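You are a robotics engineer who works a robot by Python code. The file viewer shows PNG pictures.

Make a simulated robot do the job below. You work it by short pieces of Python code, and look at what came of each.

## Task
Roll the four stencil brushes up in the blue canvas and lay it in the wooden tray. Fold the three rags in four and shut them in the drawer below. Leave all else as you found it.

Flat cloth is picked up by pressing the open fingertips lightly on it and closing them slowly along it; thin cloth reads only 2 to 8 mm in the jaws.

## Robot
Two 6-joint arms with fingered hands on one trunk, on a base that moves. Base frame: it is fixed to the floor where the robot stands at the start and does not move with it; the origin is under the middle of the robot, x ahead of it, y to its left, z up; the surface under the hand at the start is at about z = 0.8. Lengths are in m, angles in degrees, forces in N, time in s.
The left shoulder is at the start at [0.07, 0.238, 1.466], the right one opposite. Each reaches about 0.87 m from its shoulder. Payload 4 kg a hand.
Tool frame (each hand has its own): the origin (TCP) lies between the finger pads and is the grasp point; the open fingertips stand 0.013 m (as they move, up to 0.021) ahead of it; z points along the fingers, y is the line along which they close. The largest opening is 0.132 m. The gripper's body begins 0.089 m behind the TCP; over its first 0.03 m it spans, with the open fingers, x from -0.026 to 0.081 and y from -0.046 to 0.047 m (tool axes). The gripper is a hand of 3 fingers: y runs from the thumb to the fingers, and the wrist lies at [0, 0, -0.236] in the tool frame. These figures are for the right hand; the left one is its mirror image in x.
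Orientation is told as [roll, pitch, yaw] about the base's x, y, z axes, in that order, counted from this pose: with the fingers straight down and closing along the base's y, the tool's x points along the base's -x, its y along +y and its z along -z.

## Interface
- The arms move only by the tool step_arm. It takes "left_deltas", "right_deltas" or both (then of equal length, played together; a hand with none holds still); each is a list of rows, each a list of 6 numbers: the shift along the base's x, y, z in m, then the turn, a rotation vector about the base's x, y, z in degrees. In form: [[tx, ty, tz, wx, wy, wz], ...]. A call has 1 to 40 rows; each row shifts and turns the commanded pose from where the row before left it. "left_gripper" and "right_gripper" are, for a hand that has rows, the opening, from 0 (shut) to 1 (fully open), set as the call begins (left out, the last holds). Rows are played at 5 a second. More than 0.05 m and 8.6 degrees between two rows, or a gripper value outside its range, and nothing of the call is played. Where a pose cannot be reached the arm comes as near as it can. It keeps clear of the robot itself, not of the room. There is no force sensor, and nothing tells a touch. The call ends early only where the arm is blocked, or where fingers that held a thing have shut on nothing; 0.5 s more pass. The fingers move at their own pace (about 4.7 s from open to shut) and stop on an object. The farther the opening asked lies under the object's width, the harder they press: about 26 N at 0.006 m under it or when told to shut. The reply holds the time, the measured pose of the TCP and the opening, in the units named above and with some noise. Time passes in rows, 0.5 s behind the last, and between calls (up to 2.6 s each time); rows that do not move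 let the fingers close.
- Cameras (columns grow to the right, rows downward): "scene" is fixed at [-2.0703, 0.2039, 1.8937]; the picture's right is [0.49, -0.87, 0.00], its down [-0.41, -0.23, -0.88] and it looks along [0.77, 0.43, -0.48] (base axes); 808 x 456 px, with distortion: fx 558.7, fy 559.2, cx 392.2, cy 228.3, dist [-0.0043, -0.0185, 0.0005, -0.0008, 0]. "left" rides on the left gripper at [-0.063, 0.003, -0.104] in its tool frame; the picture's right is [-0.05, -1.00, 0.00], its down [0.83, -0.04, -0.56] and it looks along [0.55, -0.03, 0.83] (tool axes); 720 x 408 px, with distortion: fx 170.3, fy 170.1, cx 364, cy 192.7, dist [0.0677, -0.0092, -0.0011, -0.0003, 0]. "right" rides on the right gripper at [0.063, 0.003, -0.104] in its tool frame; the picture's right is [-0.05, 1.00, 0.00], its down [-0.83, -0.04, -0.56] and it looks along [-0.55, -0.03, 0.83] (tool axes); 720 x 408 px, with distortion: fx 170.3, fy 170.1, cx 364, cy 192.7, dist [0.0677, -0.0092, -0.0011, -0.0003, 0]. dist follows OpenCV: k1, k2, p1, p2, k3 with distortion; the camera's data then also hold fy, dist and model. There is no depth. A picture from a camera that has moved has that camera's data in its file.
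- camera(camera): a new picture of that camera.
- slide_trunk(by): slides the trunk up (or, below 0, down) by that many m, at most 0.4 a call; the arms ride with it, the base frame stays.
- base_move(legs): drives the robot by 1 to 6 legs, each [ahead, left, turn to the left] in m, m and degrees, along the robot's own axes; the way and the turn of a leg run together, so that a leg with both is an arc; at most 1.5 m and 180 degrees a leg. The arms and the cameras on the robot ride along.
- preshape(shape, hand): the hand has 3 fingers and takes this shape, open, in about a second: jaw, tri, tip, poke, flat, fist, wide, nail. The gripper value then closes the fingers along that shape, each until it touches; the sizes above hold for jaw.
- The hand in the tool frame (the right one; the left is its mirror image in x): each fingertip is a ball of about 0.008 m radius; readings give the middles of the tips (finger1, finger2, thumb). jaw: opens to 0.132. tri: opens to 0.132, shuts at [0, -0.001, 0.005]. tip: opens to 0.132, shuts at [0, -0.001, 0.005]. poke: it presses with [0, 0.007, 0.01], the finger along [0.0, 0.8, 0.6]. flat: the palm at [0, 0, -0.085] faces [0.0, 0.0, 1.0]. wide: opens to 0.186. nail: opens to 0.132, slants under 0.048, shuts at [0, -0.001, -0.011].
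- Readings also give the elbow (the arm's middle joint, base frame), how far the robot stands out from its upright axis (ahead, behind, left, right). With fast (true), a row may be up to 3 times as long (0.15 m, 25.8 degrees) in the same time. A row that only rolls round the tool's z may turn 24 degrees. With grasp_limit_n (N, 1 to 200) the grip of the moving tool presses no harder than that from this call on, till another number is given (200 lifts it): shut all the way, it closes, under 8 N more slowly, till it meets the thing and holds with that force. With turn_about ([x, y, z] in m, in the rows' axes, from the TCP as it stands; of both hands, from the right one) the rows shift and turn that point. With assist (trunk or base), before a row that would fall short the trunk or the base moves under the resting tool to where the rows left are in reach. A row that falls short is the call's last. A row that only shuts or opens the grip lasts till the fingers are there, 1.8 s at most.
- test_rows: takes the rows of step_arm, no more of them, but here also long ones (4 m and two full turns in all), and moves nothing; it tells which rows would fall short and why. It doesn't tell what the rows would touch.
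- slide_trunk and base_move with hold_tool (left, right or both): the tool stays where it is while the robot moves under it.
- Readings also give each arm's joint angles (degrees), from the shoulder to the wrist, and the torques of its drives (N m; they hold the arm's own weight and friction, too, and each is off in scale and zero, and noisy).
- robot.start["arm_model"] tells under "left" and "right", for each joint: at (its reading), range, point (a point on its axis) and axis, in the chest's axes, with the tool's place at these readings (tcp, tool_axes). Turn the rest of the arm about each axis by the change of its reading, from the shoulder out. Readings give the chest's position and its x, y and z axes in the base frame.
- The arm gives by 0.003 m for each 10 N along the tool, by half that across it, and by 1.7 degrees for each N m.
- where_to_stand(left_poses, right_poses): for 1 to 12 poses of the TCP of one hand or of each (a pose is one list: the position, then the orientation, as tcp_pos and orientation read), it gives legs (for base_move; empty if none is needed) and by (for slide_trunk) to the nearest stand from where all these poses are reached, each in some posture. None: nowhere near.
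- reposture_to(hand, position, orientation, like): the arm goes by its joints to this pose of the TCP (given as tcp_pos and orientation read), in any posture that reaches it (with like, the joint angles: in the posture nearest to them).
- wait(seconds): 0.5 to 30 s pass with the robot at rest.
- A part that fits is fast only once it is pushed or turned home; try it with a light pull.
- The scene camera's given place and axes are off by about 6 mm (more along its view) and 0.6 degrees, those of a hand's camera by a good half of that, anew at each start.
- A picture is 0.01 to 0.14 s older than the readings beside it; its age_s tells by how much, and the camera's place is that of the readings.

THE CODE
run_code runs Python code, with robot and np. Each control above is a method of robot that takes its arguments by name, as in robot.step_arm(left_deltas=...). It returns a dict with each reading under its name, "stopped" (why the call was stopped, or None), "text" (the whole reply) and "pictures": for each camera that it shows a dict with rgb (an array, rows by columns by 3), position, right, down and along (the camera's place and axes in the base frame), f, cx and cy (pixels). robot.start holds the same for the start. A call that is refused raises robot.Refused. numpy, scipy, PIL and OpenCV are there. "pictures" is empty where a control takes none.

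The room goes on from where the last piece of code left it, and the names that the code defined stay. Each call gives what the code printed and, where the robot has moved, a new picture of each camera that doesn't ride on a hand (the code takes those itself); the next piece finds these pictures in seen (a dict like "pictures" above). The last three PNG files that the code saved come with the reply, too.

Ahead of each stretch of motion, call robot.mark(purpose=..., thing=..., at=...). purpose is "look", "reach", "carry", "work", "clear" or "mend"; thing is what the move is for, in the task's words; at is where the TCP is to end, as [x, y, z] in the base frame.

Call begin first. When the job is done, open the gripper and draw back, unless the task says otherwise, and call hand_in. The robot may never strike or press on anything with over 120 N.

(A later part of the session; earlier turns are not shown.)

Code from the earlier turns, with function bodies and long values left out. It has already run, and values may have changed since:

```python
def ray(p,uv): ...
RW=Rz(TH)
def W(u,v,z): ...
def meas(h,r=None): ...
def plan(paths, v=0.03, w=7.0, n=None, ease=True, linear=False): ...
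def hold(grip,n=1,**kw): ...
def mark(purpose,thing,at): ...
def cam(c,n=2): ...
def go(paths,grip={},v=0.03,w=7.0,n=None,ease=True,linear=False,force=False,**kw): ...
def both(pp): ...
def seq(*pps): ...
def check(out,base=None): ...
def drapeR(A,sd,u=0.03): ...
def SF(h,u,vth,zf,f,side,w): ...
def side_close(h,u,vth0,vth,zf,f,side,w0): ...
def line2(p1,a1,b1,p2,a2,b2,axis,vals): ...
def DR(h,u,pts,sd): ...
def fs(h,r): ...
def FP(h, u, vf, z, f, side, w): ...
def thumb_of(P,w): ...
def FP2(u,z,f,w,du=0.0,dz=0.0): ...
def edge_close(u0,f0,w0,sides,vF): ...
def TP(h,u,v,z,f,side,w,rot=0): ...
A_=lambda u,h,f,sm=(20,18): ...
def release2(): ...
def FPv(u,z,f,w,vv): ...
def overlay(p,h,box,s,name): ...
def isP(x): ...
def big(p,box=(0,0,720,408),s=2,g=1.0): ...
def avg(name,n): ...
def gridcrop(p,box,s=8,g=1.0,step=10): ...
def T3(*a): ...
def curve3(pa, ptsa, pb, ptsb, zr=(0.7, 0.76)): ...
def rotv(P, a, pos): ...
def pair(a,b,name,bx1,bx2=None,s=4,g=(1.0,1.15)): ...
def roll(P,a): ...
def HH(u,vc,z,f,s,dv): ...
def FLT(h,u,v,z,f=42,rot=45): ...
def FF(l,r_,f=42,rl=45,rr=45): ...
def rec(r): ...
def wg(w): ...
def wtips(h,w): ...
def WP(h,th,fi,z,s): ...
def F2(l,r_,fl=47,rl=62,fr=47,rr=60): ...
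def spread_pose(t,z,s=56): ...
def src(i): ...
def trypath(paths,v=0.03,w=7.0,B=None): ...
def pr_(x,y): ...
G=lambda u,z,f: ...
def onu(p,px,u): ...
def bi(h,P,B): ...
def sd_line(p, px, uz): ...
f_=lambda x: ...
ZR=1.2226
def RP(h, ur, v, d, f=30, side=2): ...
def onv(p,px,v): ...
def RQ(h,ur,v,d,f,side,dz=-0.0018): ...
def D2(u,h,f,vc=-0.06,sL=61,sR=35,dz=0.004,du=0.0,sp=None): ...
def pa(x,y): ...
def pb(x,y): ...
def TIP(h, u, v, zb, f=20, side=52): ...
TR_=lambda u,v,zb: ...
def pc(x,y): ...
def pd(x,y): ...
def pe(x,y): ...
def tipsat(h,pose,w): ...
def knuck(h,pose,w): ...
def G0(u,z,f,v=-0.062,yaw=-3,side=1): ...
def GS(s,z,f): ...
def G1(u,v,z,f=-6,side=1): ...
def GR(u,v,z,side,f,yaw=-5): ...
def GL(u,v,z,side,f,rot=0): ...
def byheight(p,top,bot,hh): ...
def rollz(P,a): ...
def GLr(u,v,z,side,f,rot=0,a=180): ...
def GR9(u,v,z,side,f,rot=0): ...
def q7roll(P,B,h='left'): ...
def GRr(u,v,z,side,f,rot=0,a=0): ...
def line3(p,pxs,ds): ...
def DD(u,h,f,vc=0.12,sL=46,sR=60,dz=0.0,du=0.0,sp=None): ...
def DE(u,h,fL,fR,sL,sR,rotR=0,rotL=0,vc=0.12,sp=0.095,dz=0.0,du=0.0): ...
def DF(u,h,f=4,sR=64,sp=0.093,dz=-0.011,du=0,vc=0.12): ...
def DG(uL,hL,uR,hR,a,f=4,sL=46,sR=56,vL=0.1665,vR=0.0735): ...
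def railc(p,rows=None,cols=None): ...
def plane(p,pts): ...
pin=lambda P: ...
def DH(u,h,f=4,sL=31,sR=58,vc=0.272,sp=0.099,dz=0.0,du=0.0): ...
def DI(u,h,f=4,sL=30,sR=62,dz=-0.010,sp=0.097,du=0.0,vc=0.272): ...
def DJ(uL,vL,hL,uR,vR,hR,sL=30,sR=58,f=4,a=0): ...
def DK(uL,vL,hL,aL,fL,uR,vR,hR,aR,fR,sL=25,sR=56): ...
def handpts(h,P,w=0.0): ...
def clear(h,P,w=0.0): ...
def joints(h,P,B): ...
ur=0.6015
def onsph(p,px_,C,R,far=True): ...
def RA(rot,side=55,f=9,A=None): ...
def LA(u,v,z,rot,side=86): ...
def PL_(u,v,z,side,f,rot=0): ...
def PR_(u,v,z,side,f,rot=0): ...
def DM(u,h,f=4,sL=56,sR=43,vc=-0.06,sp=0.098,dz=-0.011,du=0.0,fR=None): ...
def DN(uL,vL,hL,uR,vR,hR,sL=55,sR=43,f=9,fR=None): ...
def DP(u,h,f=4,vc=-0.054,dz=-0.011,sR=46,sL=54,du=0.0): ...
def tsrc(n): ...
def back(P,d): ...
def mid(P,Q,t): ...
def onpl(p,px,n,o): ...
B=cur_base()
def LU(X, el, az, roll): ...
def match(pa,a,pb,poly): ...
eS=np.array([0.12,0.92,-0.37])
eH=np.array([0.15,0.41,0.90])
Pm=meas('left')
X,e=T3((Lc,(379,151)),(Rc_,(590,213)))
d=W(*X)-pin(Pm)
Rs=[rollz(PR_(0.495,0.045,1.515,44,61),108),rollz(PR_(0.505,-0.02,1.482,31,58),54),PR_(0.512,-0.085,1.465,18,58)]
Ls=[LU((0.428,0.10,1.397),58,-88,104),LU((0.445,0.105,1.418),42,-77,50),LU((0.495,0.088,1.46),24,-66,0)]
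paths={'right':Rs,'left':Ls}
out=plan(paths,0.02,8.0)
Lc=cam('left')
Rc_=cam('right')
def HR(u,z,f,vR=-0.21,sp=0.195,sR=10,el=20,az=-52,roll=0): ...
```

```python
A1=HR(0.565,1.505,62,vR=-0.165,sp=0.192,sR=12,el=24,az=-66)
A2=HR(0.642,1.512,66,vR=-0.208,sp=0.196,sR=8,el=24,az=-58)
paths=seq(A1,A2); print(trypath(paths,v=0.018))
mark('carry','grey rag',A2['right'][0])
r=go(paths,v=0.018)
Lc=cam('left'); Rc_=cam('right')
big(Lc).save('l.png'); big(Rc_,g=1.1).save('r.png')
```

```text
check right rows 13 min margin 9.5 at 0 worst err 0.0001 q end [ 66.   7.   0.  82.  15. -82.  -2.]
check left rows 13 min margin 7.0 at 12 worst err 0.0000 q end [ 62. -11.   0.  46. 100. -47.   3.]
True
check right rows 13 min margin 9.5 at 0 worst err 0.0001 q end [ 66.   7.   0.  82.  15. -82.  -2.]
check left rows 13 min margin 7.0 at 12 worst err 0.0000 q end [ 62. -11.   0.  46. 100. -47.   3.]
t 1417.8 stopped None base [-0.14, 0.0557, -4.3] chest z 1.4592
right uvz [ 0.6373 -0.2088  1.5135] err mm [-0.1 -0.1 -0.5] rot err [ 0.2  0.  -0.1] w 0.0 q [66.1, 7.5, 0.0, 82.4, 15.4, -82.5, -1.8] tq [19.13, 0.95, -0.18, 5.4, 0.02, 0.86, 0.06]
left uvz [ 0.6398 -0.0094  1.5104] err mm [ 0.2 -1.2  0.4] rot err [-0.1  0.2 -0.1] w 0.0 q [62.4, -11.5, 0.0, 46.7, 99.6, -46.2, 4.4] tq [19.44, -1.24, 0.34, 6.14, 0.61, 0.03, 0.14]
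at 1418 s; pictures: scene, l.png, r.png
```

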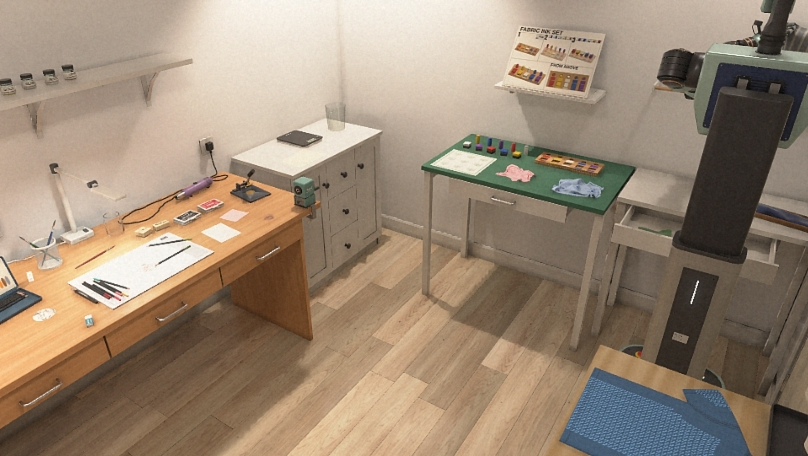

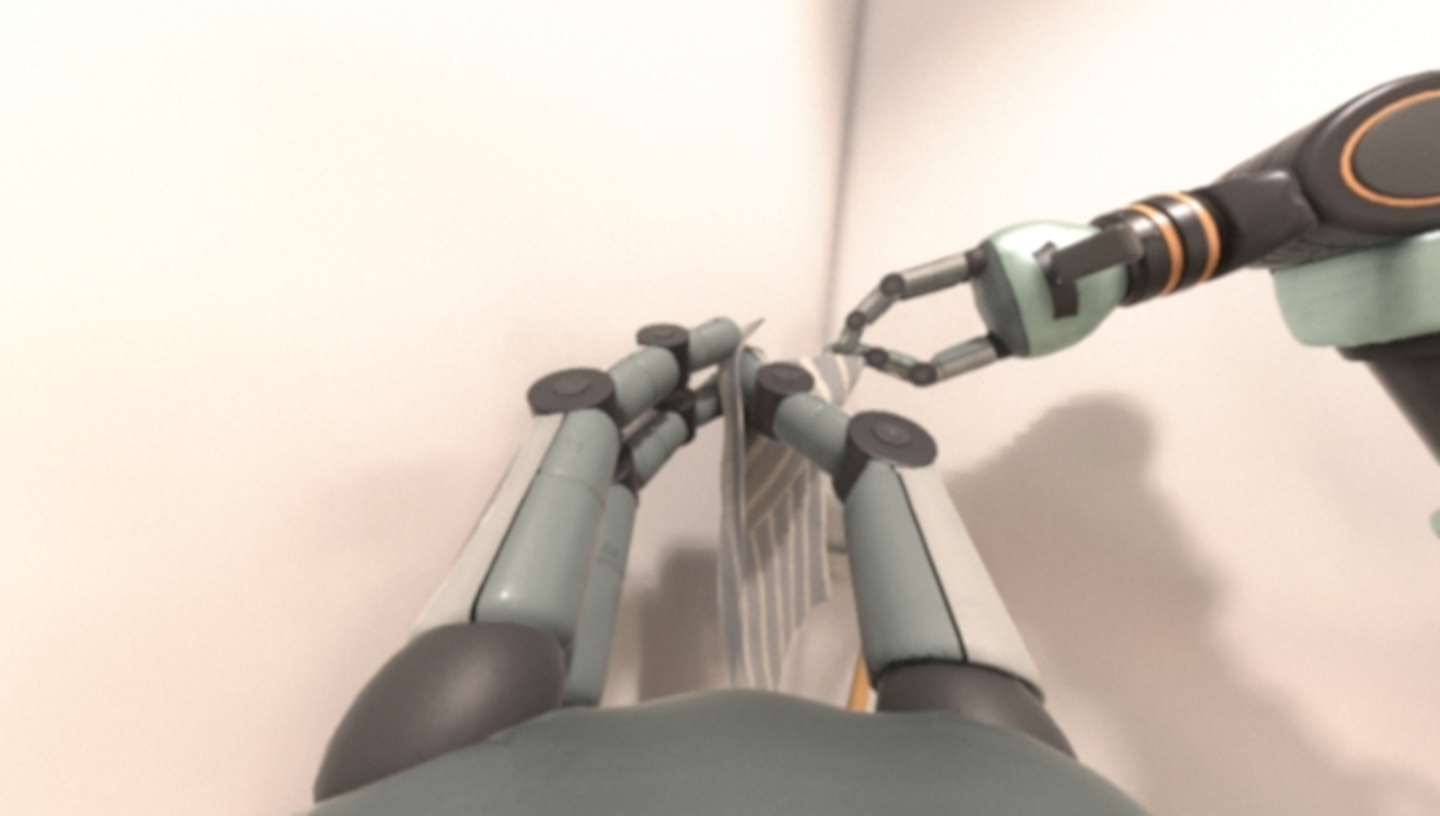

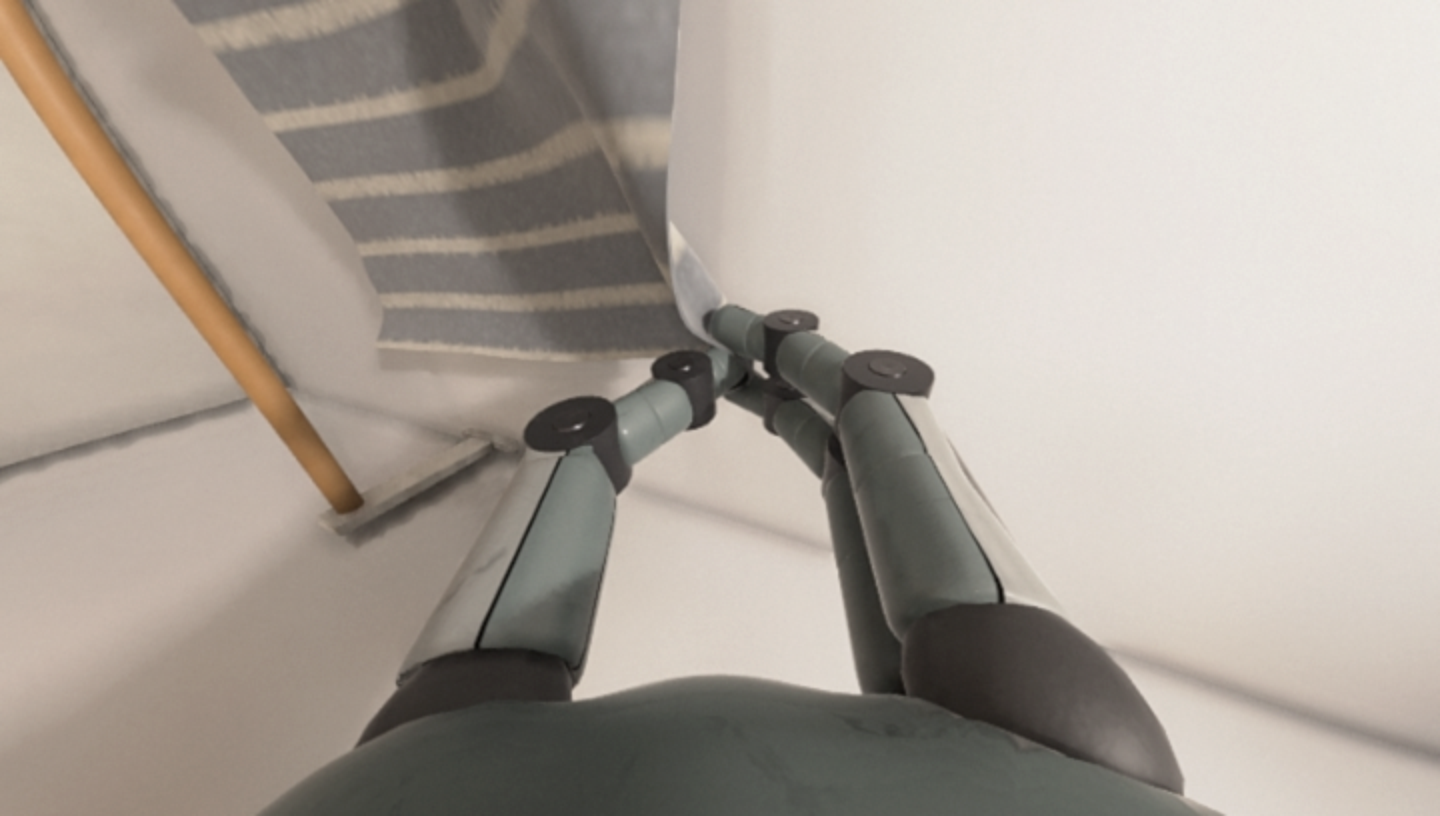

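```python
print('BR',T3((Lc,(415,299)),(Rc_,(188,173))))
pl1=plane(Rc_,railc(Rc_,[(y,max(0,int(x)-28),int(x)+28) for y,x in ((60,41),(100,68),(140,95),(180,123),(220,151))])); print(pl1)
A3=HR(0.64,1.42,63,vR=-0.21,sp=0.199,sR=8,el=22,az=-60); A4=HR(0.618,1.347,62,vR=-0.21,sp=0.2,sR=7,el=20,az=-62)
mark('carry','grey rag',A4['right'][0])
r=go(seq(A3,A4),v=0.02)
Lc=cam('left'); Rc_=cam('right')
big(Lc).save('l.png'); big(Rc_,g=1.1).save('r.png')
```

```text
BR (array([ 0.6397, -0.2294,  1.2653]), [[-0.4, -0.4], [-1.2, 0.1]])
(array([ 0.5379, -0.1638,  1.5633]), array([-0.9834,  0.0039, -0.1812]))
check right rows 11 min margin 27.5 at 10 worst err 0.0000 q end [ 44.   8.   0.  93.  15. -75.  -2.]
check left rows 11 min margin 7.1 at 0 worst err 0.0000 q end [ 53.  -9.   0.  36. 109. -57. -14.]
t 1421.0 stopped None base [-0.14, 0.0557, -4.3] chest z 1.4592
right uvz [ 0.6138 -0.2104  1.3491] err mm [ 0.2  0.2 -0.2] rot err [ 0.1 -0.  -0.1] w 0.0 q [43.6, 8.5, 0.0, 93.6, 15.4, -74.9, -1.1] tq [17.8, 1.61, -0.25, 5.75, 0.04, 0.79, 0.02]
left uvz [ 0.6162 -0.0063  1.345 ] err mm [ 0.4 -0.5 -0.3] rot err [ 0.2  0.1 -0.1] w 0.0 q [53.1, -9.3, 0.0, 37.3, 107.9, -56.9, -12.8] tq [19.32, -2.23, 0.34, 6.06, 0.71, -0.24, 0.13]
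at 1421 s; pictures: scene, l.png, r.png
```

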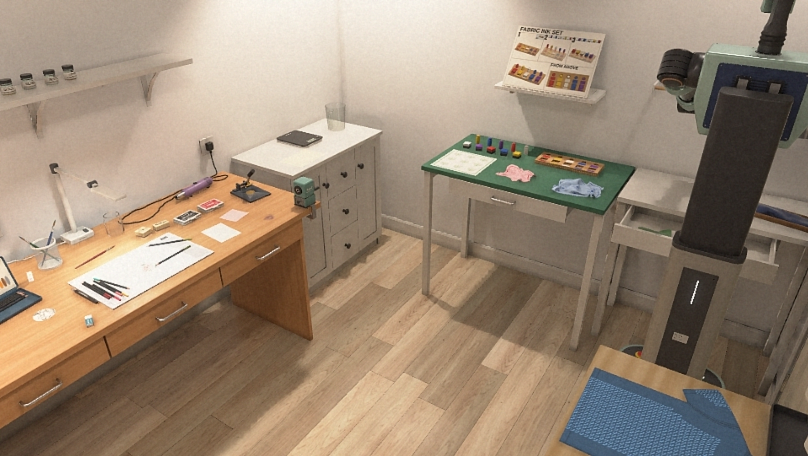

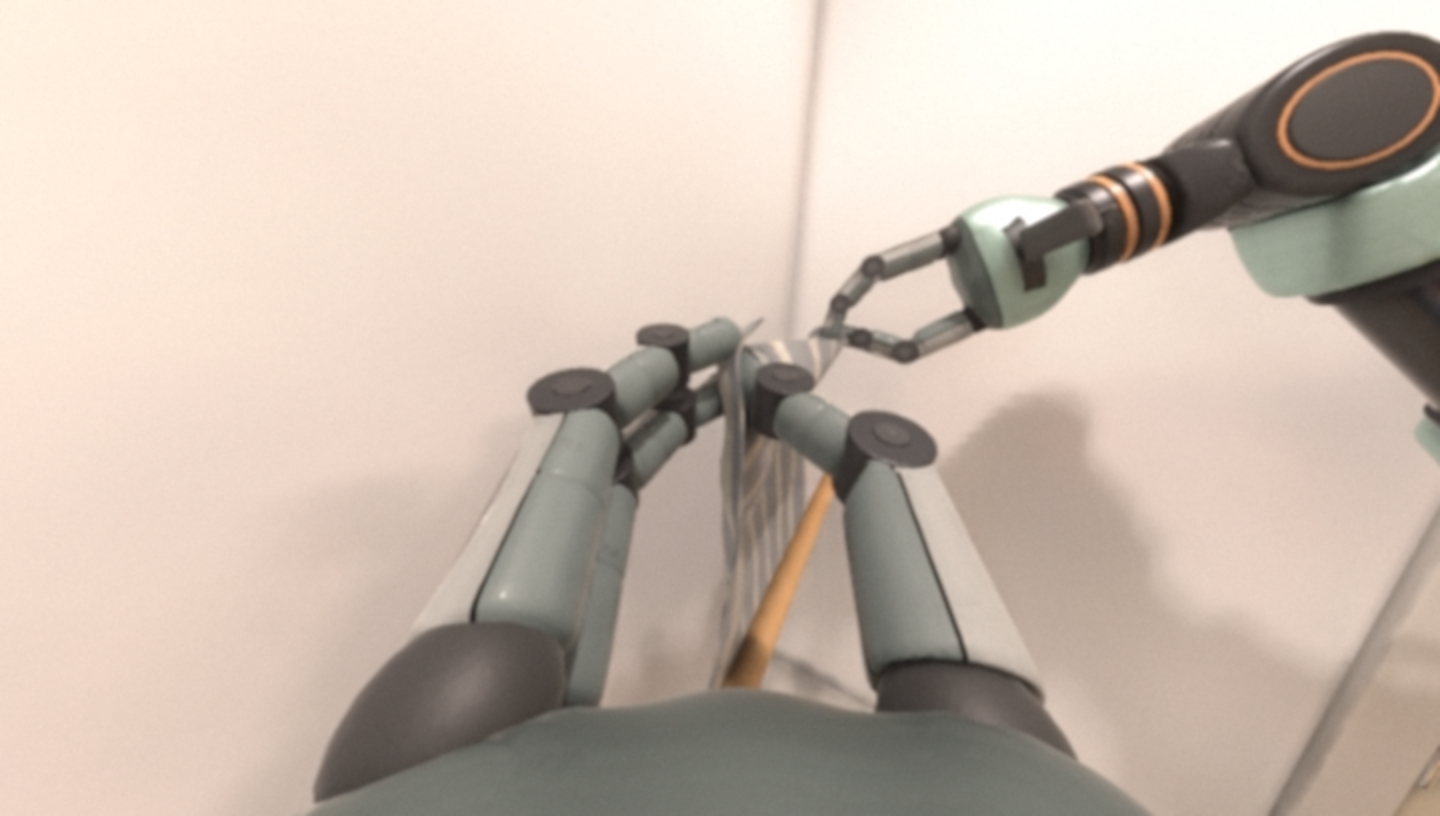

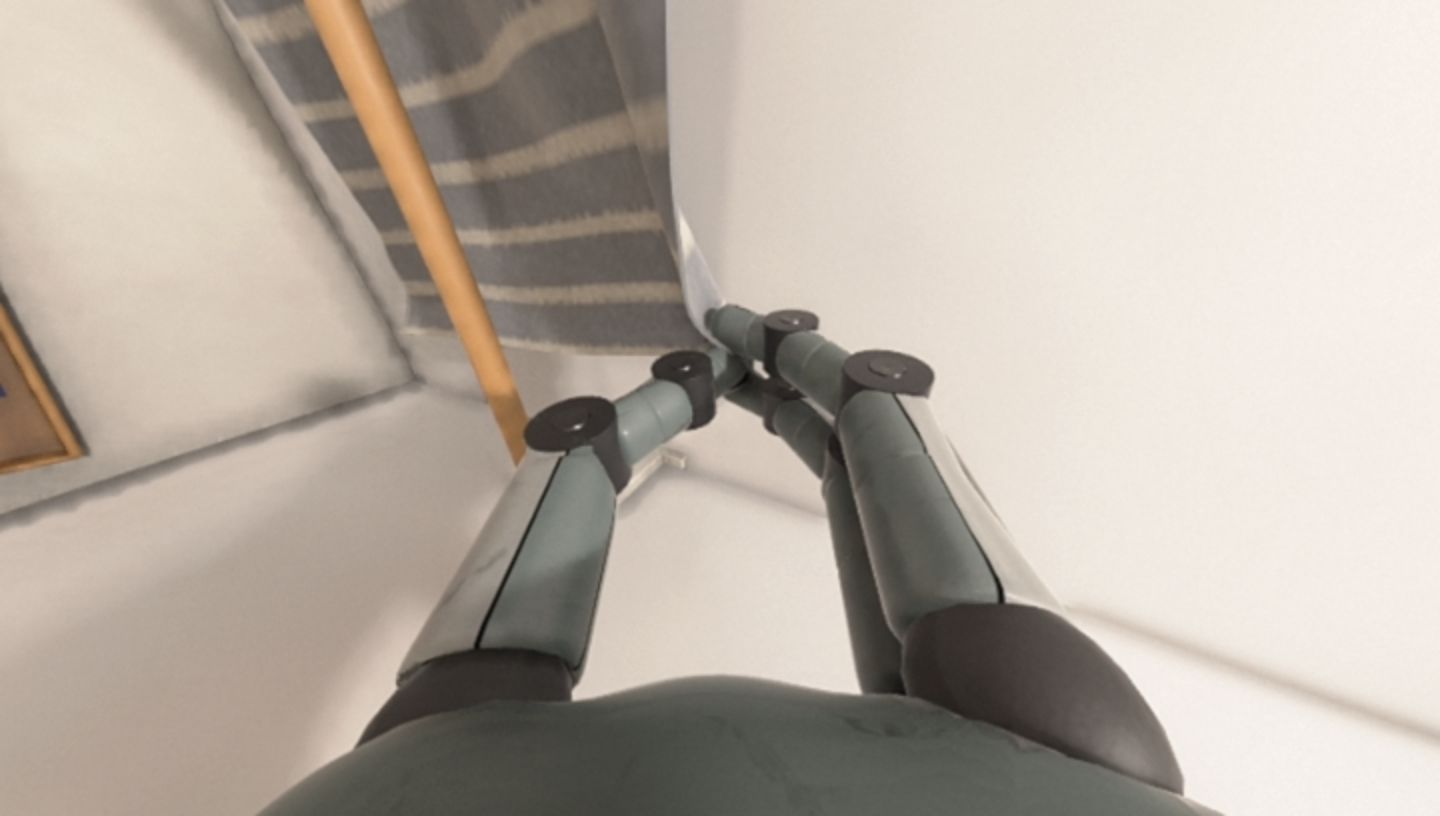

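```python
def railc2(p,pts,hw=22):
    im=p['rgb'].astype(float); s=(im[...,0]-im[...,2])/(im[...,0]+1); out=[]
    for y,x in pts:
        x0=max(0,int(x)-hw); x1=int(x)+hw; m=s[y,x0:x1]>0.33; xs=np.where(m)[0]
        out.append((x0+(xs.min()+xs.max())/2,y)); print(y,x0+xs.min(),x0+xs.max(),end=' | ')
    print(); return out
pl2=plane(Rc_,railc2(Rc_,[(10,170),(50,188),(90,205),(130,223),(170,241),(200,254)]))
pl3=plane(Lc,railc2(Lc,[(255,408),(275,398),(295,389),(315,381)],16))
A=np.array([[n[0],n[2]] for c,n in (pl1,pl2,pl3)]); 
for v0 in (-0.2,-0.1,0.0):
    b=np.array([n@c-n[1]*v0 for c,n in (pl1,pl2,pl3)]); s=np.linalg.lstsq(A,b,rcond=None); print(v0,s[0].round(4),(A@s[0]-b).round(4), 'at ZR',[round((bb-a[1]*ZR)/a[0],4) for a,bb in zip(A,b)])
```

```text
10 156 184 | 50 175 200 | 90 193 217 | 130 212 233 | 170 231 249 | 200 244 259 | 
255 403 412 | 275 393 405 | 295 383 397 | 315 374 389 | 
-0.2 [0.6019 1.221 ] [-0.001   0.0004 -0.0014] at ZR [np.float64(0.6005), np.float64(0.6007), np.float64(0.6029)]
-0.1 [0.602  1.2211] [-0.0007  0.0003 -0.001 ] at ZR [np.float64(0.6009), np.float64(0.601), np.float64(0.6027)]
0.0 [0.6021 1.2212] [-0.0005  0.0002 -0.0007] at ZR [np.float64(0.6013), np.float64(0.6012), np.float64(0.6024)]
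at 1421 s; pictures: none, as the robot has not moved
```

```python
def ARC(th,r,f,el,az,roll,sR=5,rL=None):
    a=np.radians(th); rL=r if rL is None else rL
    return {'right':PR_(ur-r*np.sin(a),-0.21,ZR+r*np.cos(a),sR,f),'left':LU((ur-rL*np.sin(a),-0.011,ZR+rL*np.cos(a)),el,az,roll)}
S=[ARC(25,0.120,67,15,-72,22),ARC(58,0.116,74,8,-82,52),ARC(90,0.112,77,0,-86,82),ARC(120,0.108,77,-8,-83,106),ARC(146,0.107,75,-12,-75,124)]
for pp in S: print(joints('right',pp['right'],B),joints('left',pp['left'],B))
print(trypath(seq(*S),v=0.018))
mark('carry','grey rag',S[3]['right'][0])
r=go(seq(*S[:4]),v=0.018)
Lc=cam('left'); Rc_=cam('right')
big(Lc).save('l.png'); big(Rc_,g=1.1).save('r.png')
```

```text
(np.float64(25.0), [29, 10, 0, 112, 13, -74, 2], np.float64(-0.246), np.float64(-0.123)) (np.float64(8.4), [42, -8, 0, 57, 96, -66, -18], np.float64(0.16), np.float64(0.282))
(np.float64(22.6), [12, 12, 0, 121, 12, -58, 4], np.float64(-0.26), np.float64(-0.123)) (np.float64(9.3), [40, -6, 0, 58, 92, -78, -45], np.float64(0.172), np.float64(0.282))
(np.float64(22.9), [2, 11, 0, 118, 12, -43, 2], np.float64(-0.255), np.float64(-0.123)) (np.float64(10.2), [40, -6, 0, 52, 85, -83, -79], np.float64(0.175), np.float64(0.282))
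(np.float64(20.5), [2, 9, 0, 108, 13, -33, -3], np.float64(-0.242), np.float64(-0.123)) (np.float64(10.7), [43, -6, 0, 44, 78, -79, -107], np.float64(0.172), np.float64(0.282))
(np.float64(18.8), [7, 7, 0, 97, 16, -29, -7], np.float64(-0.234), np.float64(-0.123)) (np.float64(10.5), [45, -6, 0, 37, 75, -69, -128], np.float64(0.165), np.float64(0.282))
check right rows 21 min margin 18.8 at 20 worst err 0.0001 q end [  7.   7.   0.  97.  16. -29.  -7.]
check left rows 21 min margin 8.4 at 4 worst err 0.0000 q end [  45.   -6.    0.   37.   75.  -69. -128.]
True
check right rows 19 min margin 20.5 at 18 worst err 0.0001 q end [  2.   9.   0. 108.  13. -33.  -3.]
check left rows 19 min margin 8.4 at 4 worst err 0.0001 q end [  43.   -6.    0.   44.   78.  -79. -107.]
t 1426.2 stopped None base [-0.14, 0.0557, -4.3] chest z 1.4592
right uvz [ 0.503  -0.2107  1.1689] err mm [-0.1 -0.2 -0.8] rot err [0.4 0.2 0.1] w 0.0 q [1.7, 9.7, 0.0, 108.4, 13.9, -32.9, -1.9] tq [9.66, 3.3, -0.12, 7.07, 0.01, 1.03, 0.03]
left uvz [ 0.5074 -0.007   1.17  ] err mm [-0.  -0.9  0.7] rot err [ 0.1  0.2 -0.2] w 0.0 q [43.3, -6.1, 0.0, 44.1, 77.9, -78.8, -106.8] tq [16.76, -0.84, 0.34, 5.79, 0.87, -0.04, 0.12]
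at 1426 s; pictures: scene, l.png, r.png
```

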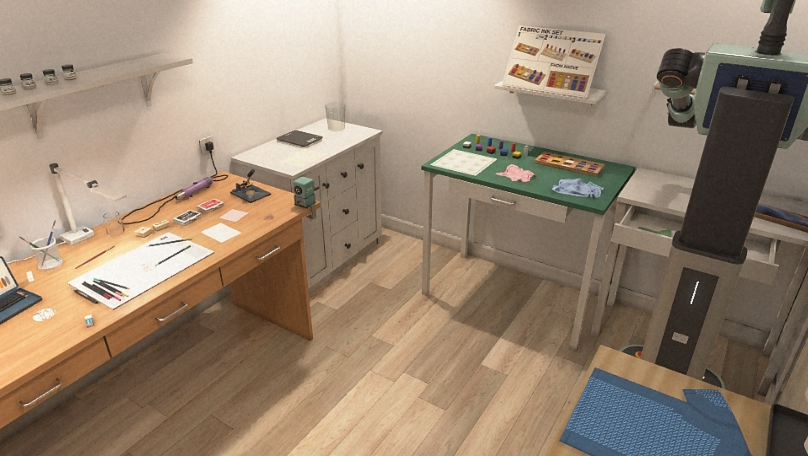

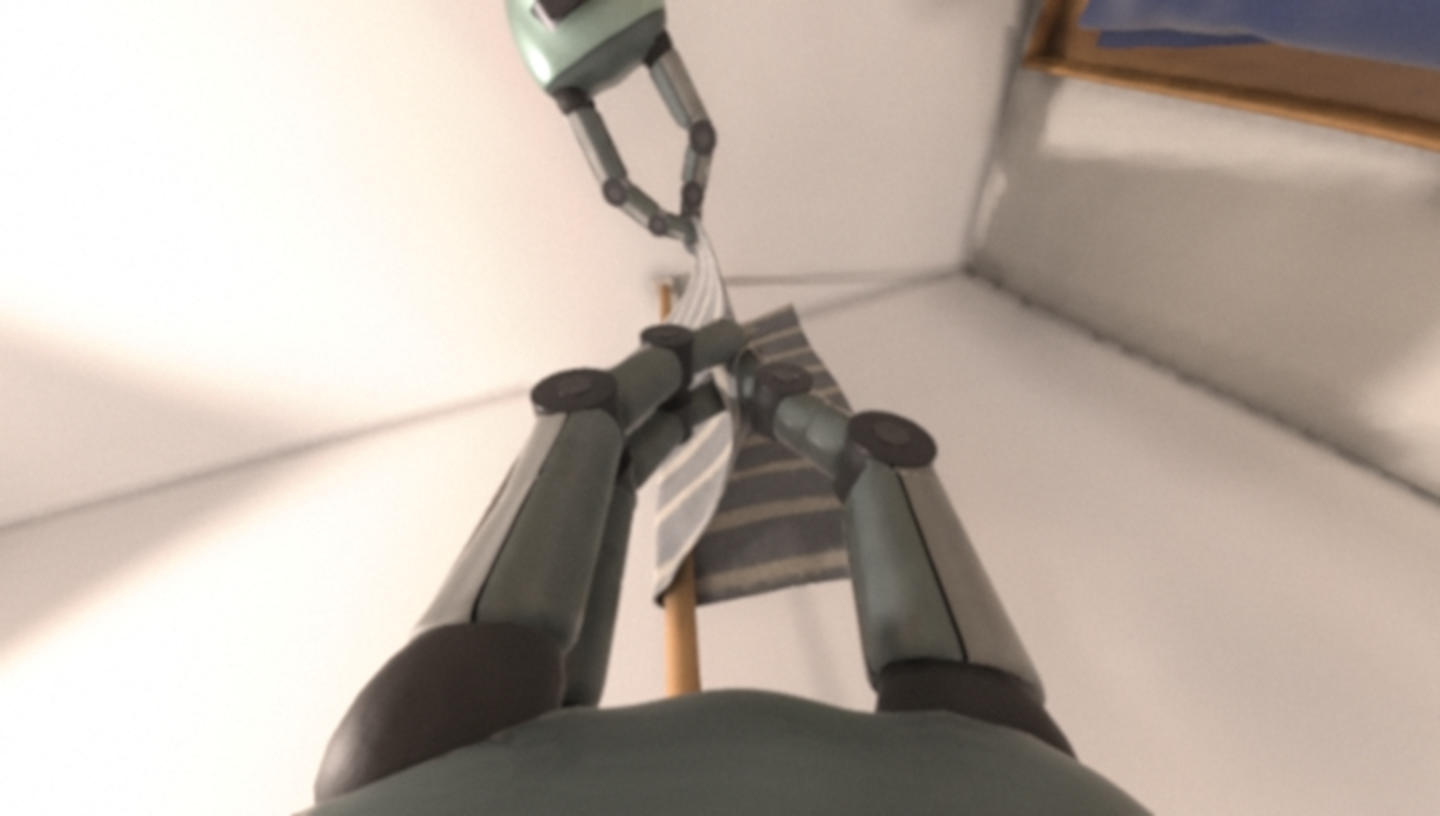

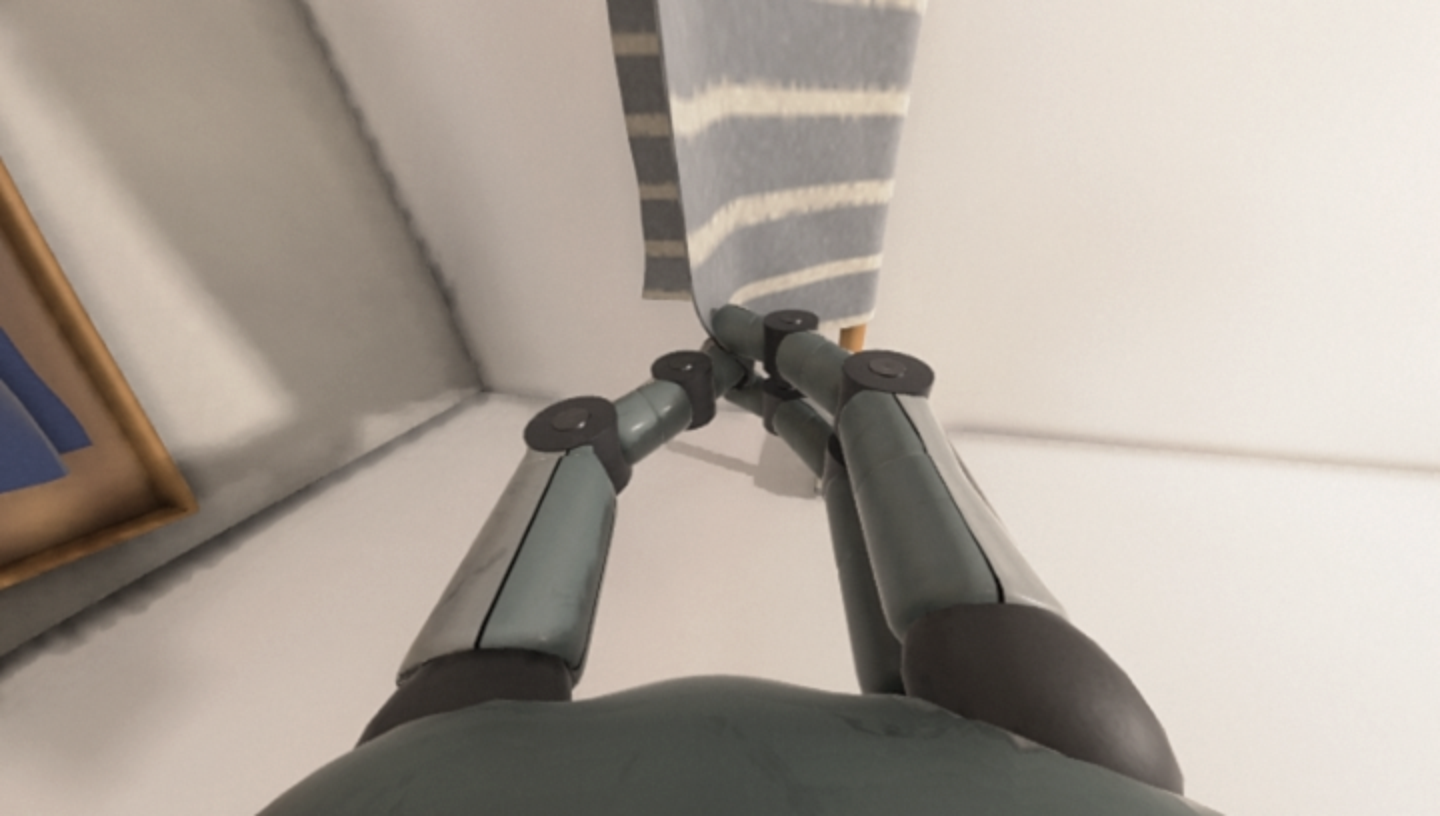

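```python
print('BR',T3((Lc,(396,152.5)),(Rc_,(321,149))))
for px in [(321,149),(321,120),(316,80),(310,40),(304,0)]: print(px,onu(Rc_,px,0.613).round(4))
for px in [(396,152.5),(404,172),(413,188),(423,203)]: print('L',px,onu(Lc,px,0.613).round(4))
print('left edge',onu(Lc,(350,302),0.612).round(4),onu(Lc,(423,289),0.612).round(4),'right edge',onu(Rc_,(432,162),0.597).round(4))
```

```text
BR (array([ 0.6034, -0.2145,  1.0895]), [[0.6, -0.5], [1.1, -0.2]])
(321, 149) [ 1.0211 -0.2432  0.8733]
(321, 120) [ 1.0135 -0.1424  0.8939]
(316, 80) [ 1.005  -0.0295  0.9005]
(310, 40) [0.9982 0.0611 0.9032]
(304, 0) [0.9926 0.1354 0.9054]
L (396, 152.5) [ 1.0659 -0.8383  0.9061]
L (404, 172) [ 1.0484 -0.6059  0.9328]
L (413, 188) [ 1.0373 -0.459   0.9391]
L (423, 203) [ 1.029  -0.3479  0.938 ]
left edge [ 1.0061 -0.0438  1.3   ] [ 1.0049 -0.0279  1.0817] right edge [ 1.0243 -0.2856  1.2798]
at 1426 s; pictures: none, as the robot has not moved
```

```python
def onpl(p,px,X0,nn):
    d=ray(p,px); c=np.array(p['position']); return c+d*((X0-c)@nn)/(d@nn)
for px in [(321,149),(321,120),(316,80),(310,40),(304,0)]: print(px,onu(Rc_,px,0.61).round(4))
for px in [(396,152.5),(404,172),(413,188),(423,203)]: print('L',px,onu(Lc,px,0.61).round(4))
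print('left edge',onu(Lc,(350,302),0.612).round(4),onu(Lc,(423,289),0.612).round(4),'right edge',onu(Rc_,(432,162),0.597).round(4))
gridcrop(Lc,(310,130,450,320),s=5,g=1.1,step=10).save('l.png')
```

```text
(321, 149) [ 0.61   -0.2165  1.0843]
(321, 120) [ 0.61   -0.181   1.0915]
(316, 80) [ 0.61   -0.1411  1.0939]
(310, 40) [ 0.61   -0.1092  1.0948]
(304, 0) [ 0.61   -0.083   1.0956]
L (396, 152.5) [ 0.61   -0.225   1.0879]
L (404, 172) [ 0.61   -0.1523  1.0962]
L (413, 188) [ 0.61   -0.1064  1.0981]
L (423, 203) [ 0.61   -0.0716  1.0978]
left edge [0.612  0.0228 1.2112] [0.612  0.0278 1.1423] right edge [ 0.597  -0.2271  1.2255]
at 1426 s; pictures: l.png
```

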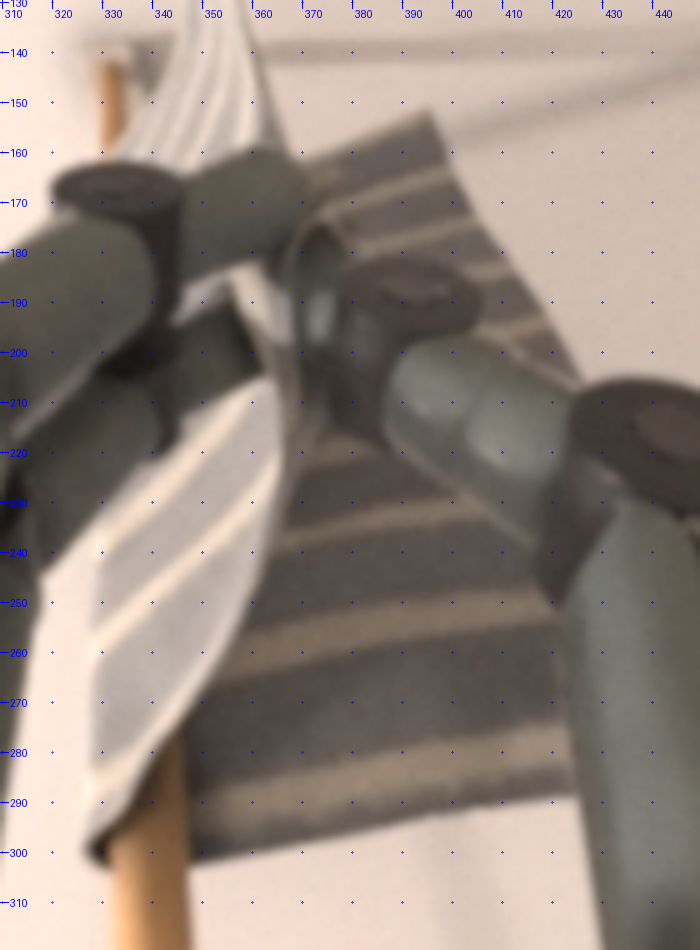

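```python
S5=ARC(148,0.1145,75,-12,-75,124,rL=0.113)
mark('carry','grey rag',S5['right'][0])
r=go(both(S5),v=0.014)
Lc=cam('left'); Rc_=cam('right')
big(Lc).save('l.png'); big(Rc_,g=1.1).save('r.png')
```

```text
check right rows 6 min margin 18.6 at 5 worst err 0.0000 q end [  7.   7.   0.  96.  16. -28.  -8.]
check left rows 6 min margin 10.7 at 3 worst err 0.0000 q end [  45.   -6.    0.   35.   76.  -68. -130.]
t 1427.9 stopped None base [-0.14, 0.0557, -4.3] chest z 1.4592
right uvz [ 0.5363 -0.2104  1.1268] err mm [0.3 0.1 0. ] rot err [ 0.1 -0.  -0.2] w 0.0 q [6.7, 7.3, 0.0, 96.4, 15.7, -28.1, -6.9] tq [10.73, 2.37, -0.26, 7.14, -0.12, 0.85, -0.03]
left uvz [ 0.5408 -0.0069  1.1281] err mm [ 0.5 -0.6  0.3] rot err [-0.  -0.1 -0.3] w 0.0 q [46.3, -6.6, 0.0, 33.9, 76.4, -68.4, -130.1] tq [17.12, -1.26, 0.31, 5.89, 0.75, -0.01, 0.14]
at 1428 s; pictures: scene, l.png, r.png
```

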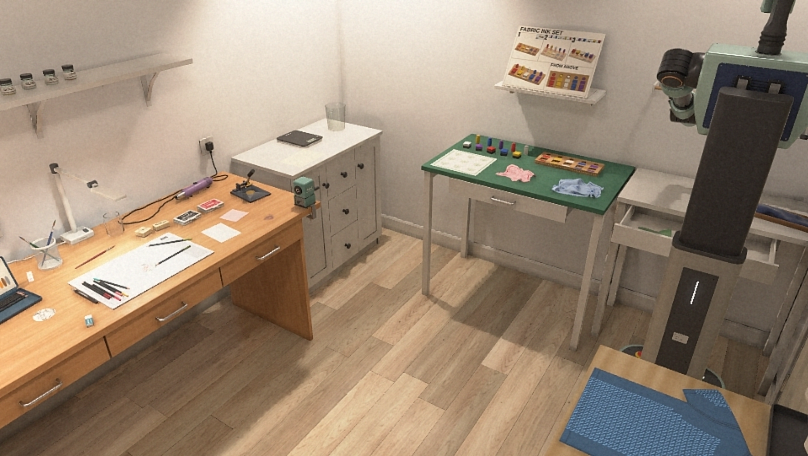

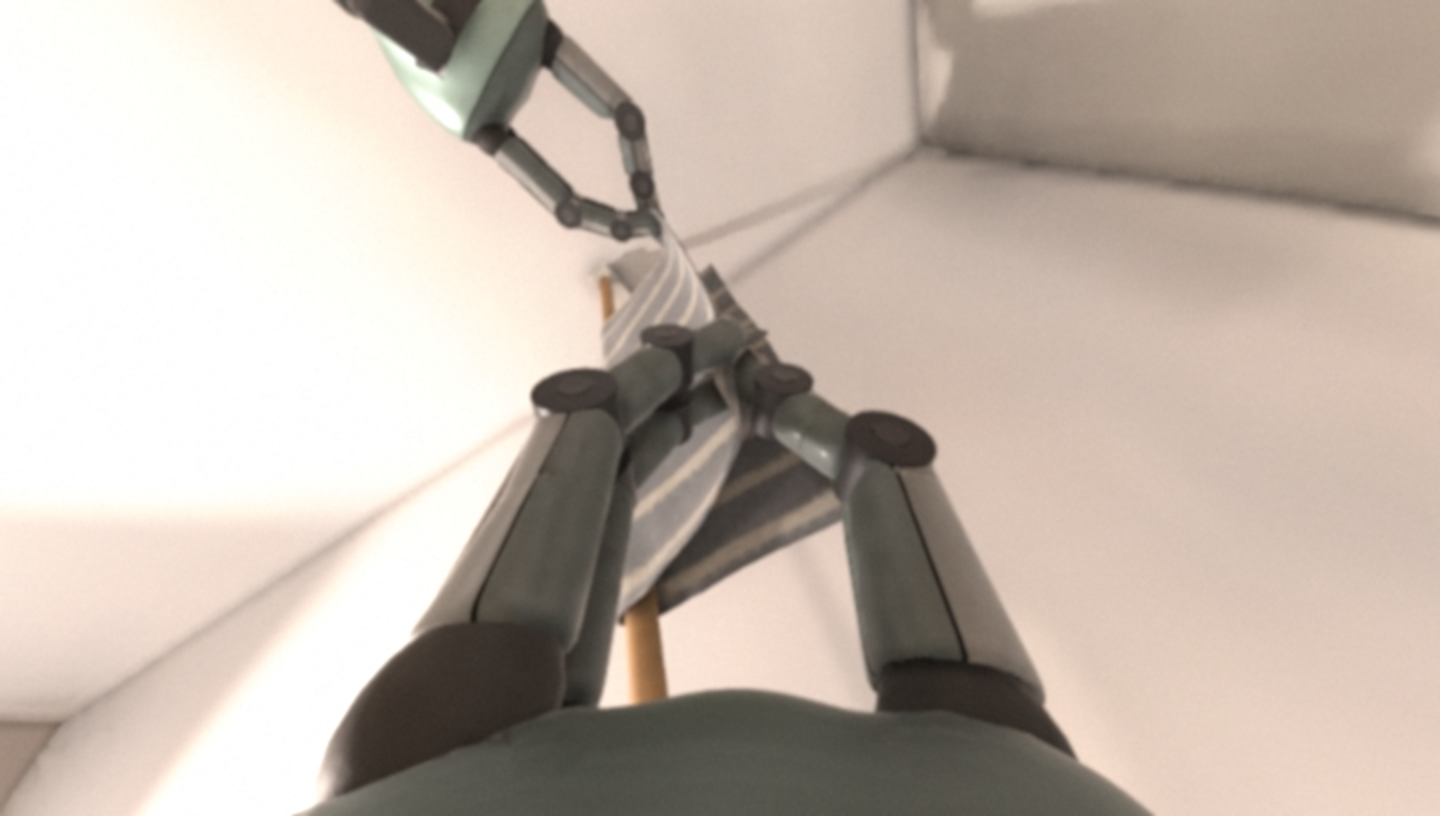

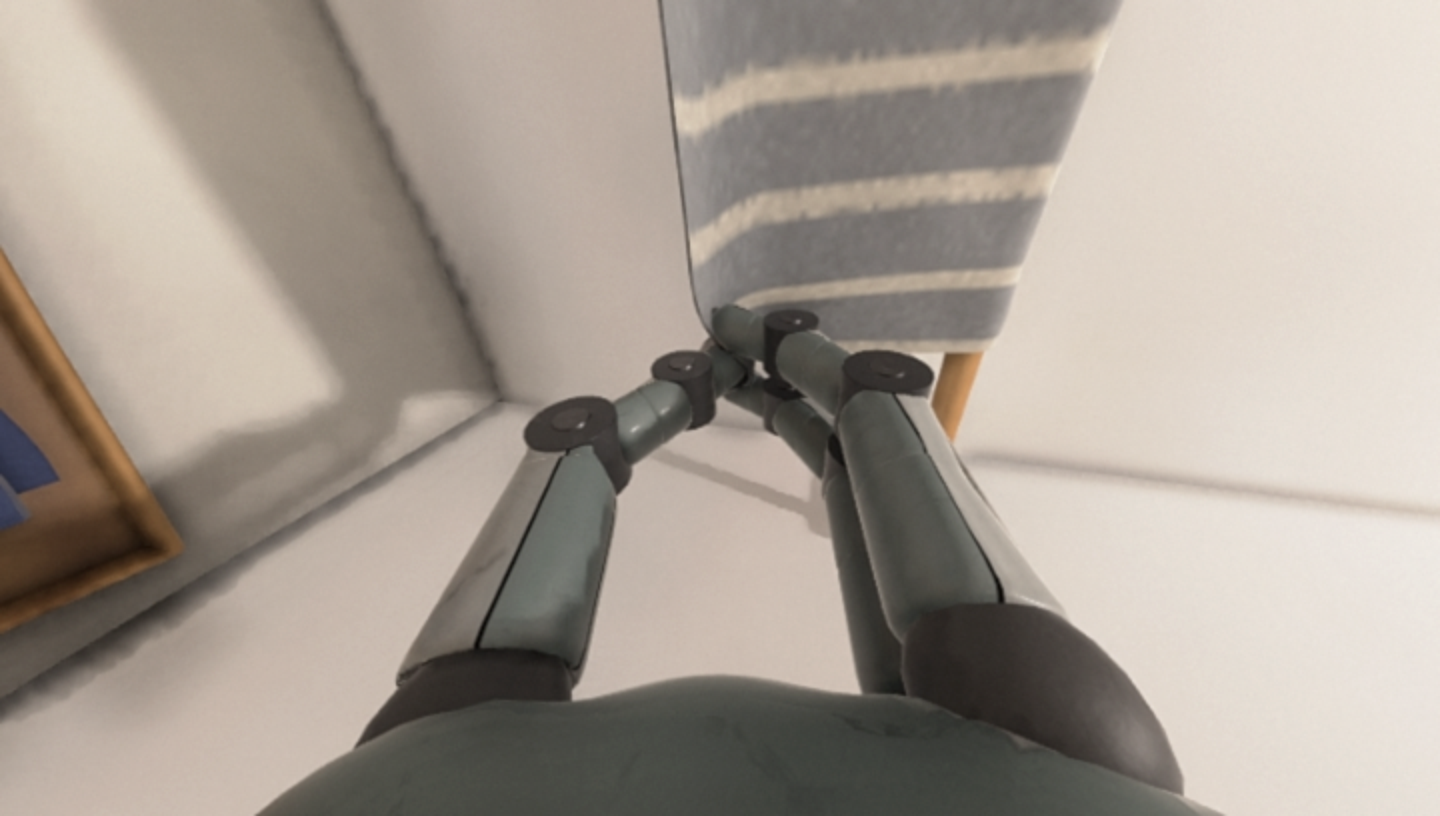

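```python
gridcrop(Lc,(320,110,430,200),s=9,g=1.1,step=10).save('l.png')
for px in [(355.5,132),(363,145),(375,162),(388,181)]: print('L',px,onu(Lc,px,0.607).round(4),onu(Lc,px,0.612).round(4))
```

```text
L (355.5, 132) [ 0.607  -0.2248  1.1054] [ 0.612  -0.2353  1.105 ]
L (363, 145) [ 0.607  -0.171   1.1077] [ 0.612  -0.1796  1.1074]
L (375, 162) [ 0.607  -0.1141  1.1076] [ 0.612  -0.1209  1.1073]
L (388, 181) [ 0.607  -0.0676  1.108 ] [ 0.612  -0.0727  1.1077]
at 1428 s; pictures: l.png
```

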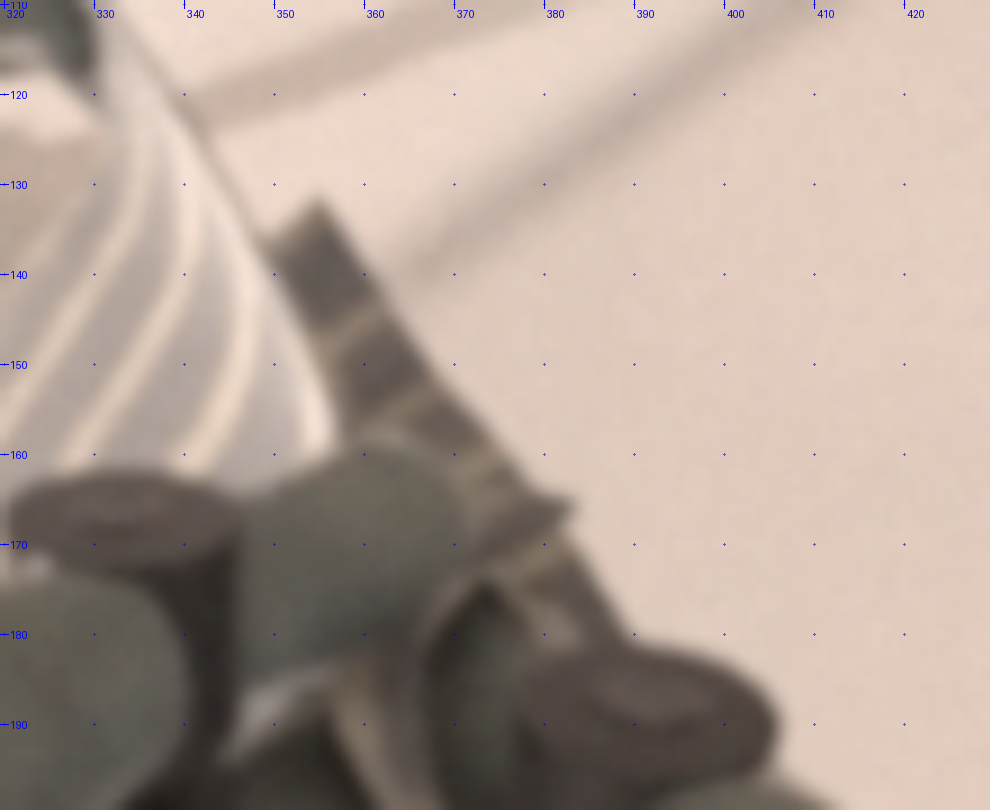

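```python
mark('clear','grey rag',W(0.49,-0.2,1.10))
r=hold({'left':0.022,'right':0.022},n=2)
C1={'right':PR_(0.512,-0.21,1.113,6,73),'left':LU((0.522,0.002,1.105),-11,-75,120)}
C2={'right':PR_(0.465,-0.17,1.13,12,66),'left':LU((0.485,0.055,1.11),-8,-78,85)}
r=go(seq(C1,C2),v=0.016,w=8)
Lc=cam('left'); Rc_=cam('right')
big(Lc).save('l.png'); big(Rc_,g=1.1).save('r.png')
```

```text
t 1429.3 stopped None base [-0.14, 0.0557, -4.3] chest z 1.4592
left uvz [ 0.5409 -0.0065  1.128 ] err mm [ 0.6 -0.2  0.2] rot err [-0.1 -0.  -0.2] w 0.0213 q [46.2, -6.6, 0.0, 34.0, 76.3, -68.4, -129.9] tq [17.32, -1.92, 0.34, 5.56, 0.86, -0.15, 0.12]
right uvz [ 0.5362 -0.2107  1.1266] err mm [ 0.2 -0.3 -0.2] rot err [ 0.   0.1 -0.2] w 0.0235 q [6.7, 7.3, 0.0, 96.4, 15.6, -28.1, -6.8] tq [10.5, 2.1, -0.17, 7.4, 0.09, 0.93, 0.05]
check right rows 9 min margin 18.8 at 8 worst err 0.0001 q end [ -2.   7.   0. 114.  21. -46.  -8.]
check left rows 9 min margin 10.7 at 0 worst err 0.0001 q end [ 32.   1.   0.  52.  84. -78. -89.]
t 1431.8 stopped None base [-0.14, 0.0557, -4.3] chest z 1.4592
right uvz [ 0.4603 -0.1712  1.132 ] err mm [-0.2 -0.1  0. ] rot err [ 0.2 -0.1 -0. ] w 0.023 q [-2.4, 7.9, 0.0, 113.7, 21.0, -45.2, -7.2] tq [8.4, 2.52, -0.11, 7.28, 0.25, 0.9, 0.05]
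left uvz [0.4842 0.0598 1.1108] err mm [ 0.2 -0.1  0.1] rot err [-0.1  0.1  0. ] w 0.0207 q [32.7, 0.3, 0.0, 51.7, 83.3, -77.7, -89.0] tq [15.7, -0.74, 0.37, 5.36, 0.9, -0.15, 0.06]
at 1432 s; pictures: scene, l.png, r.png
```

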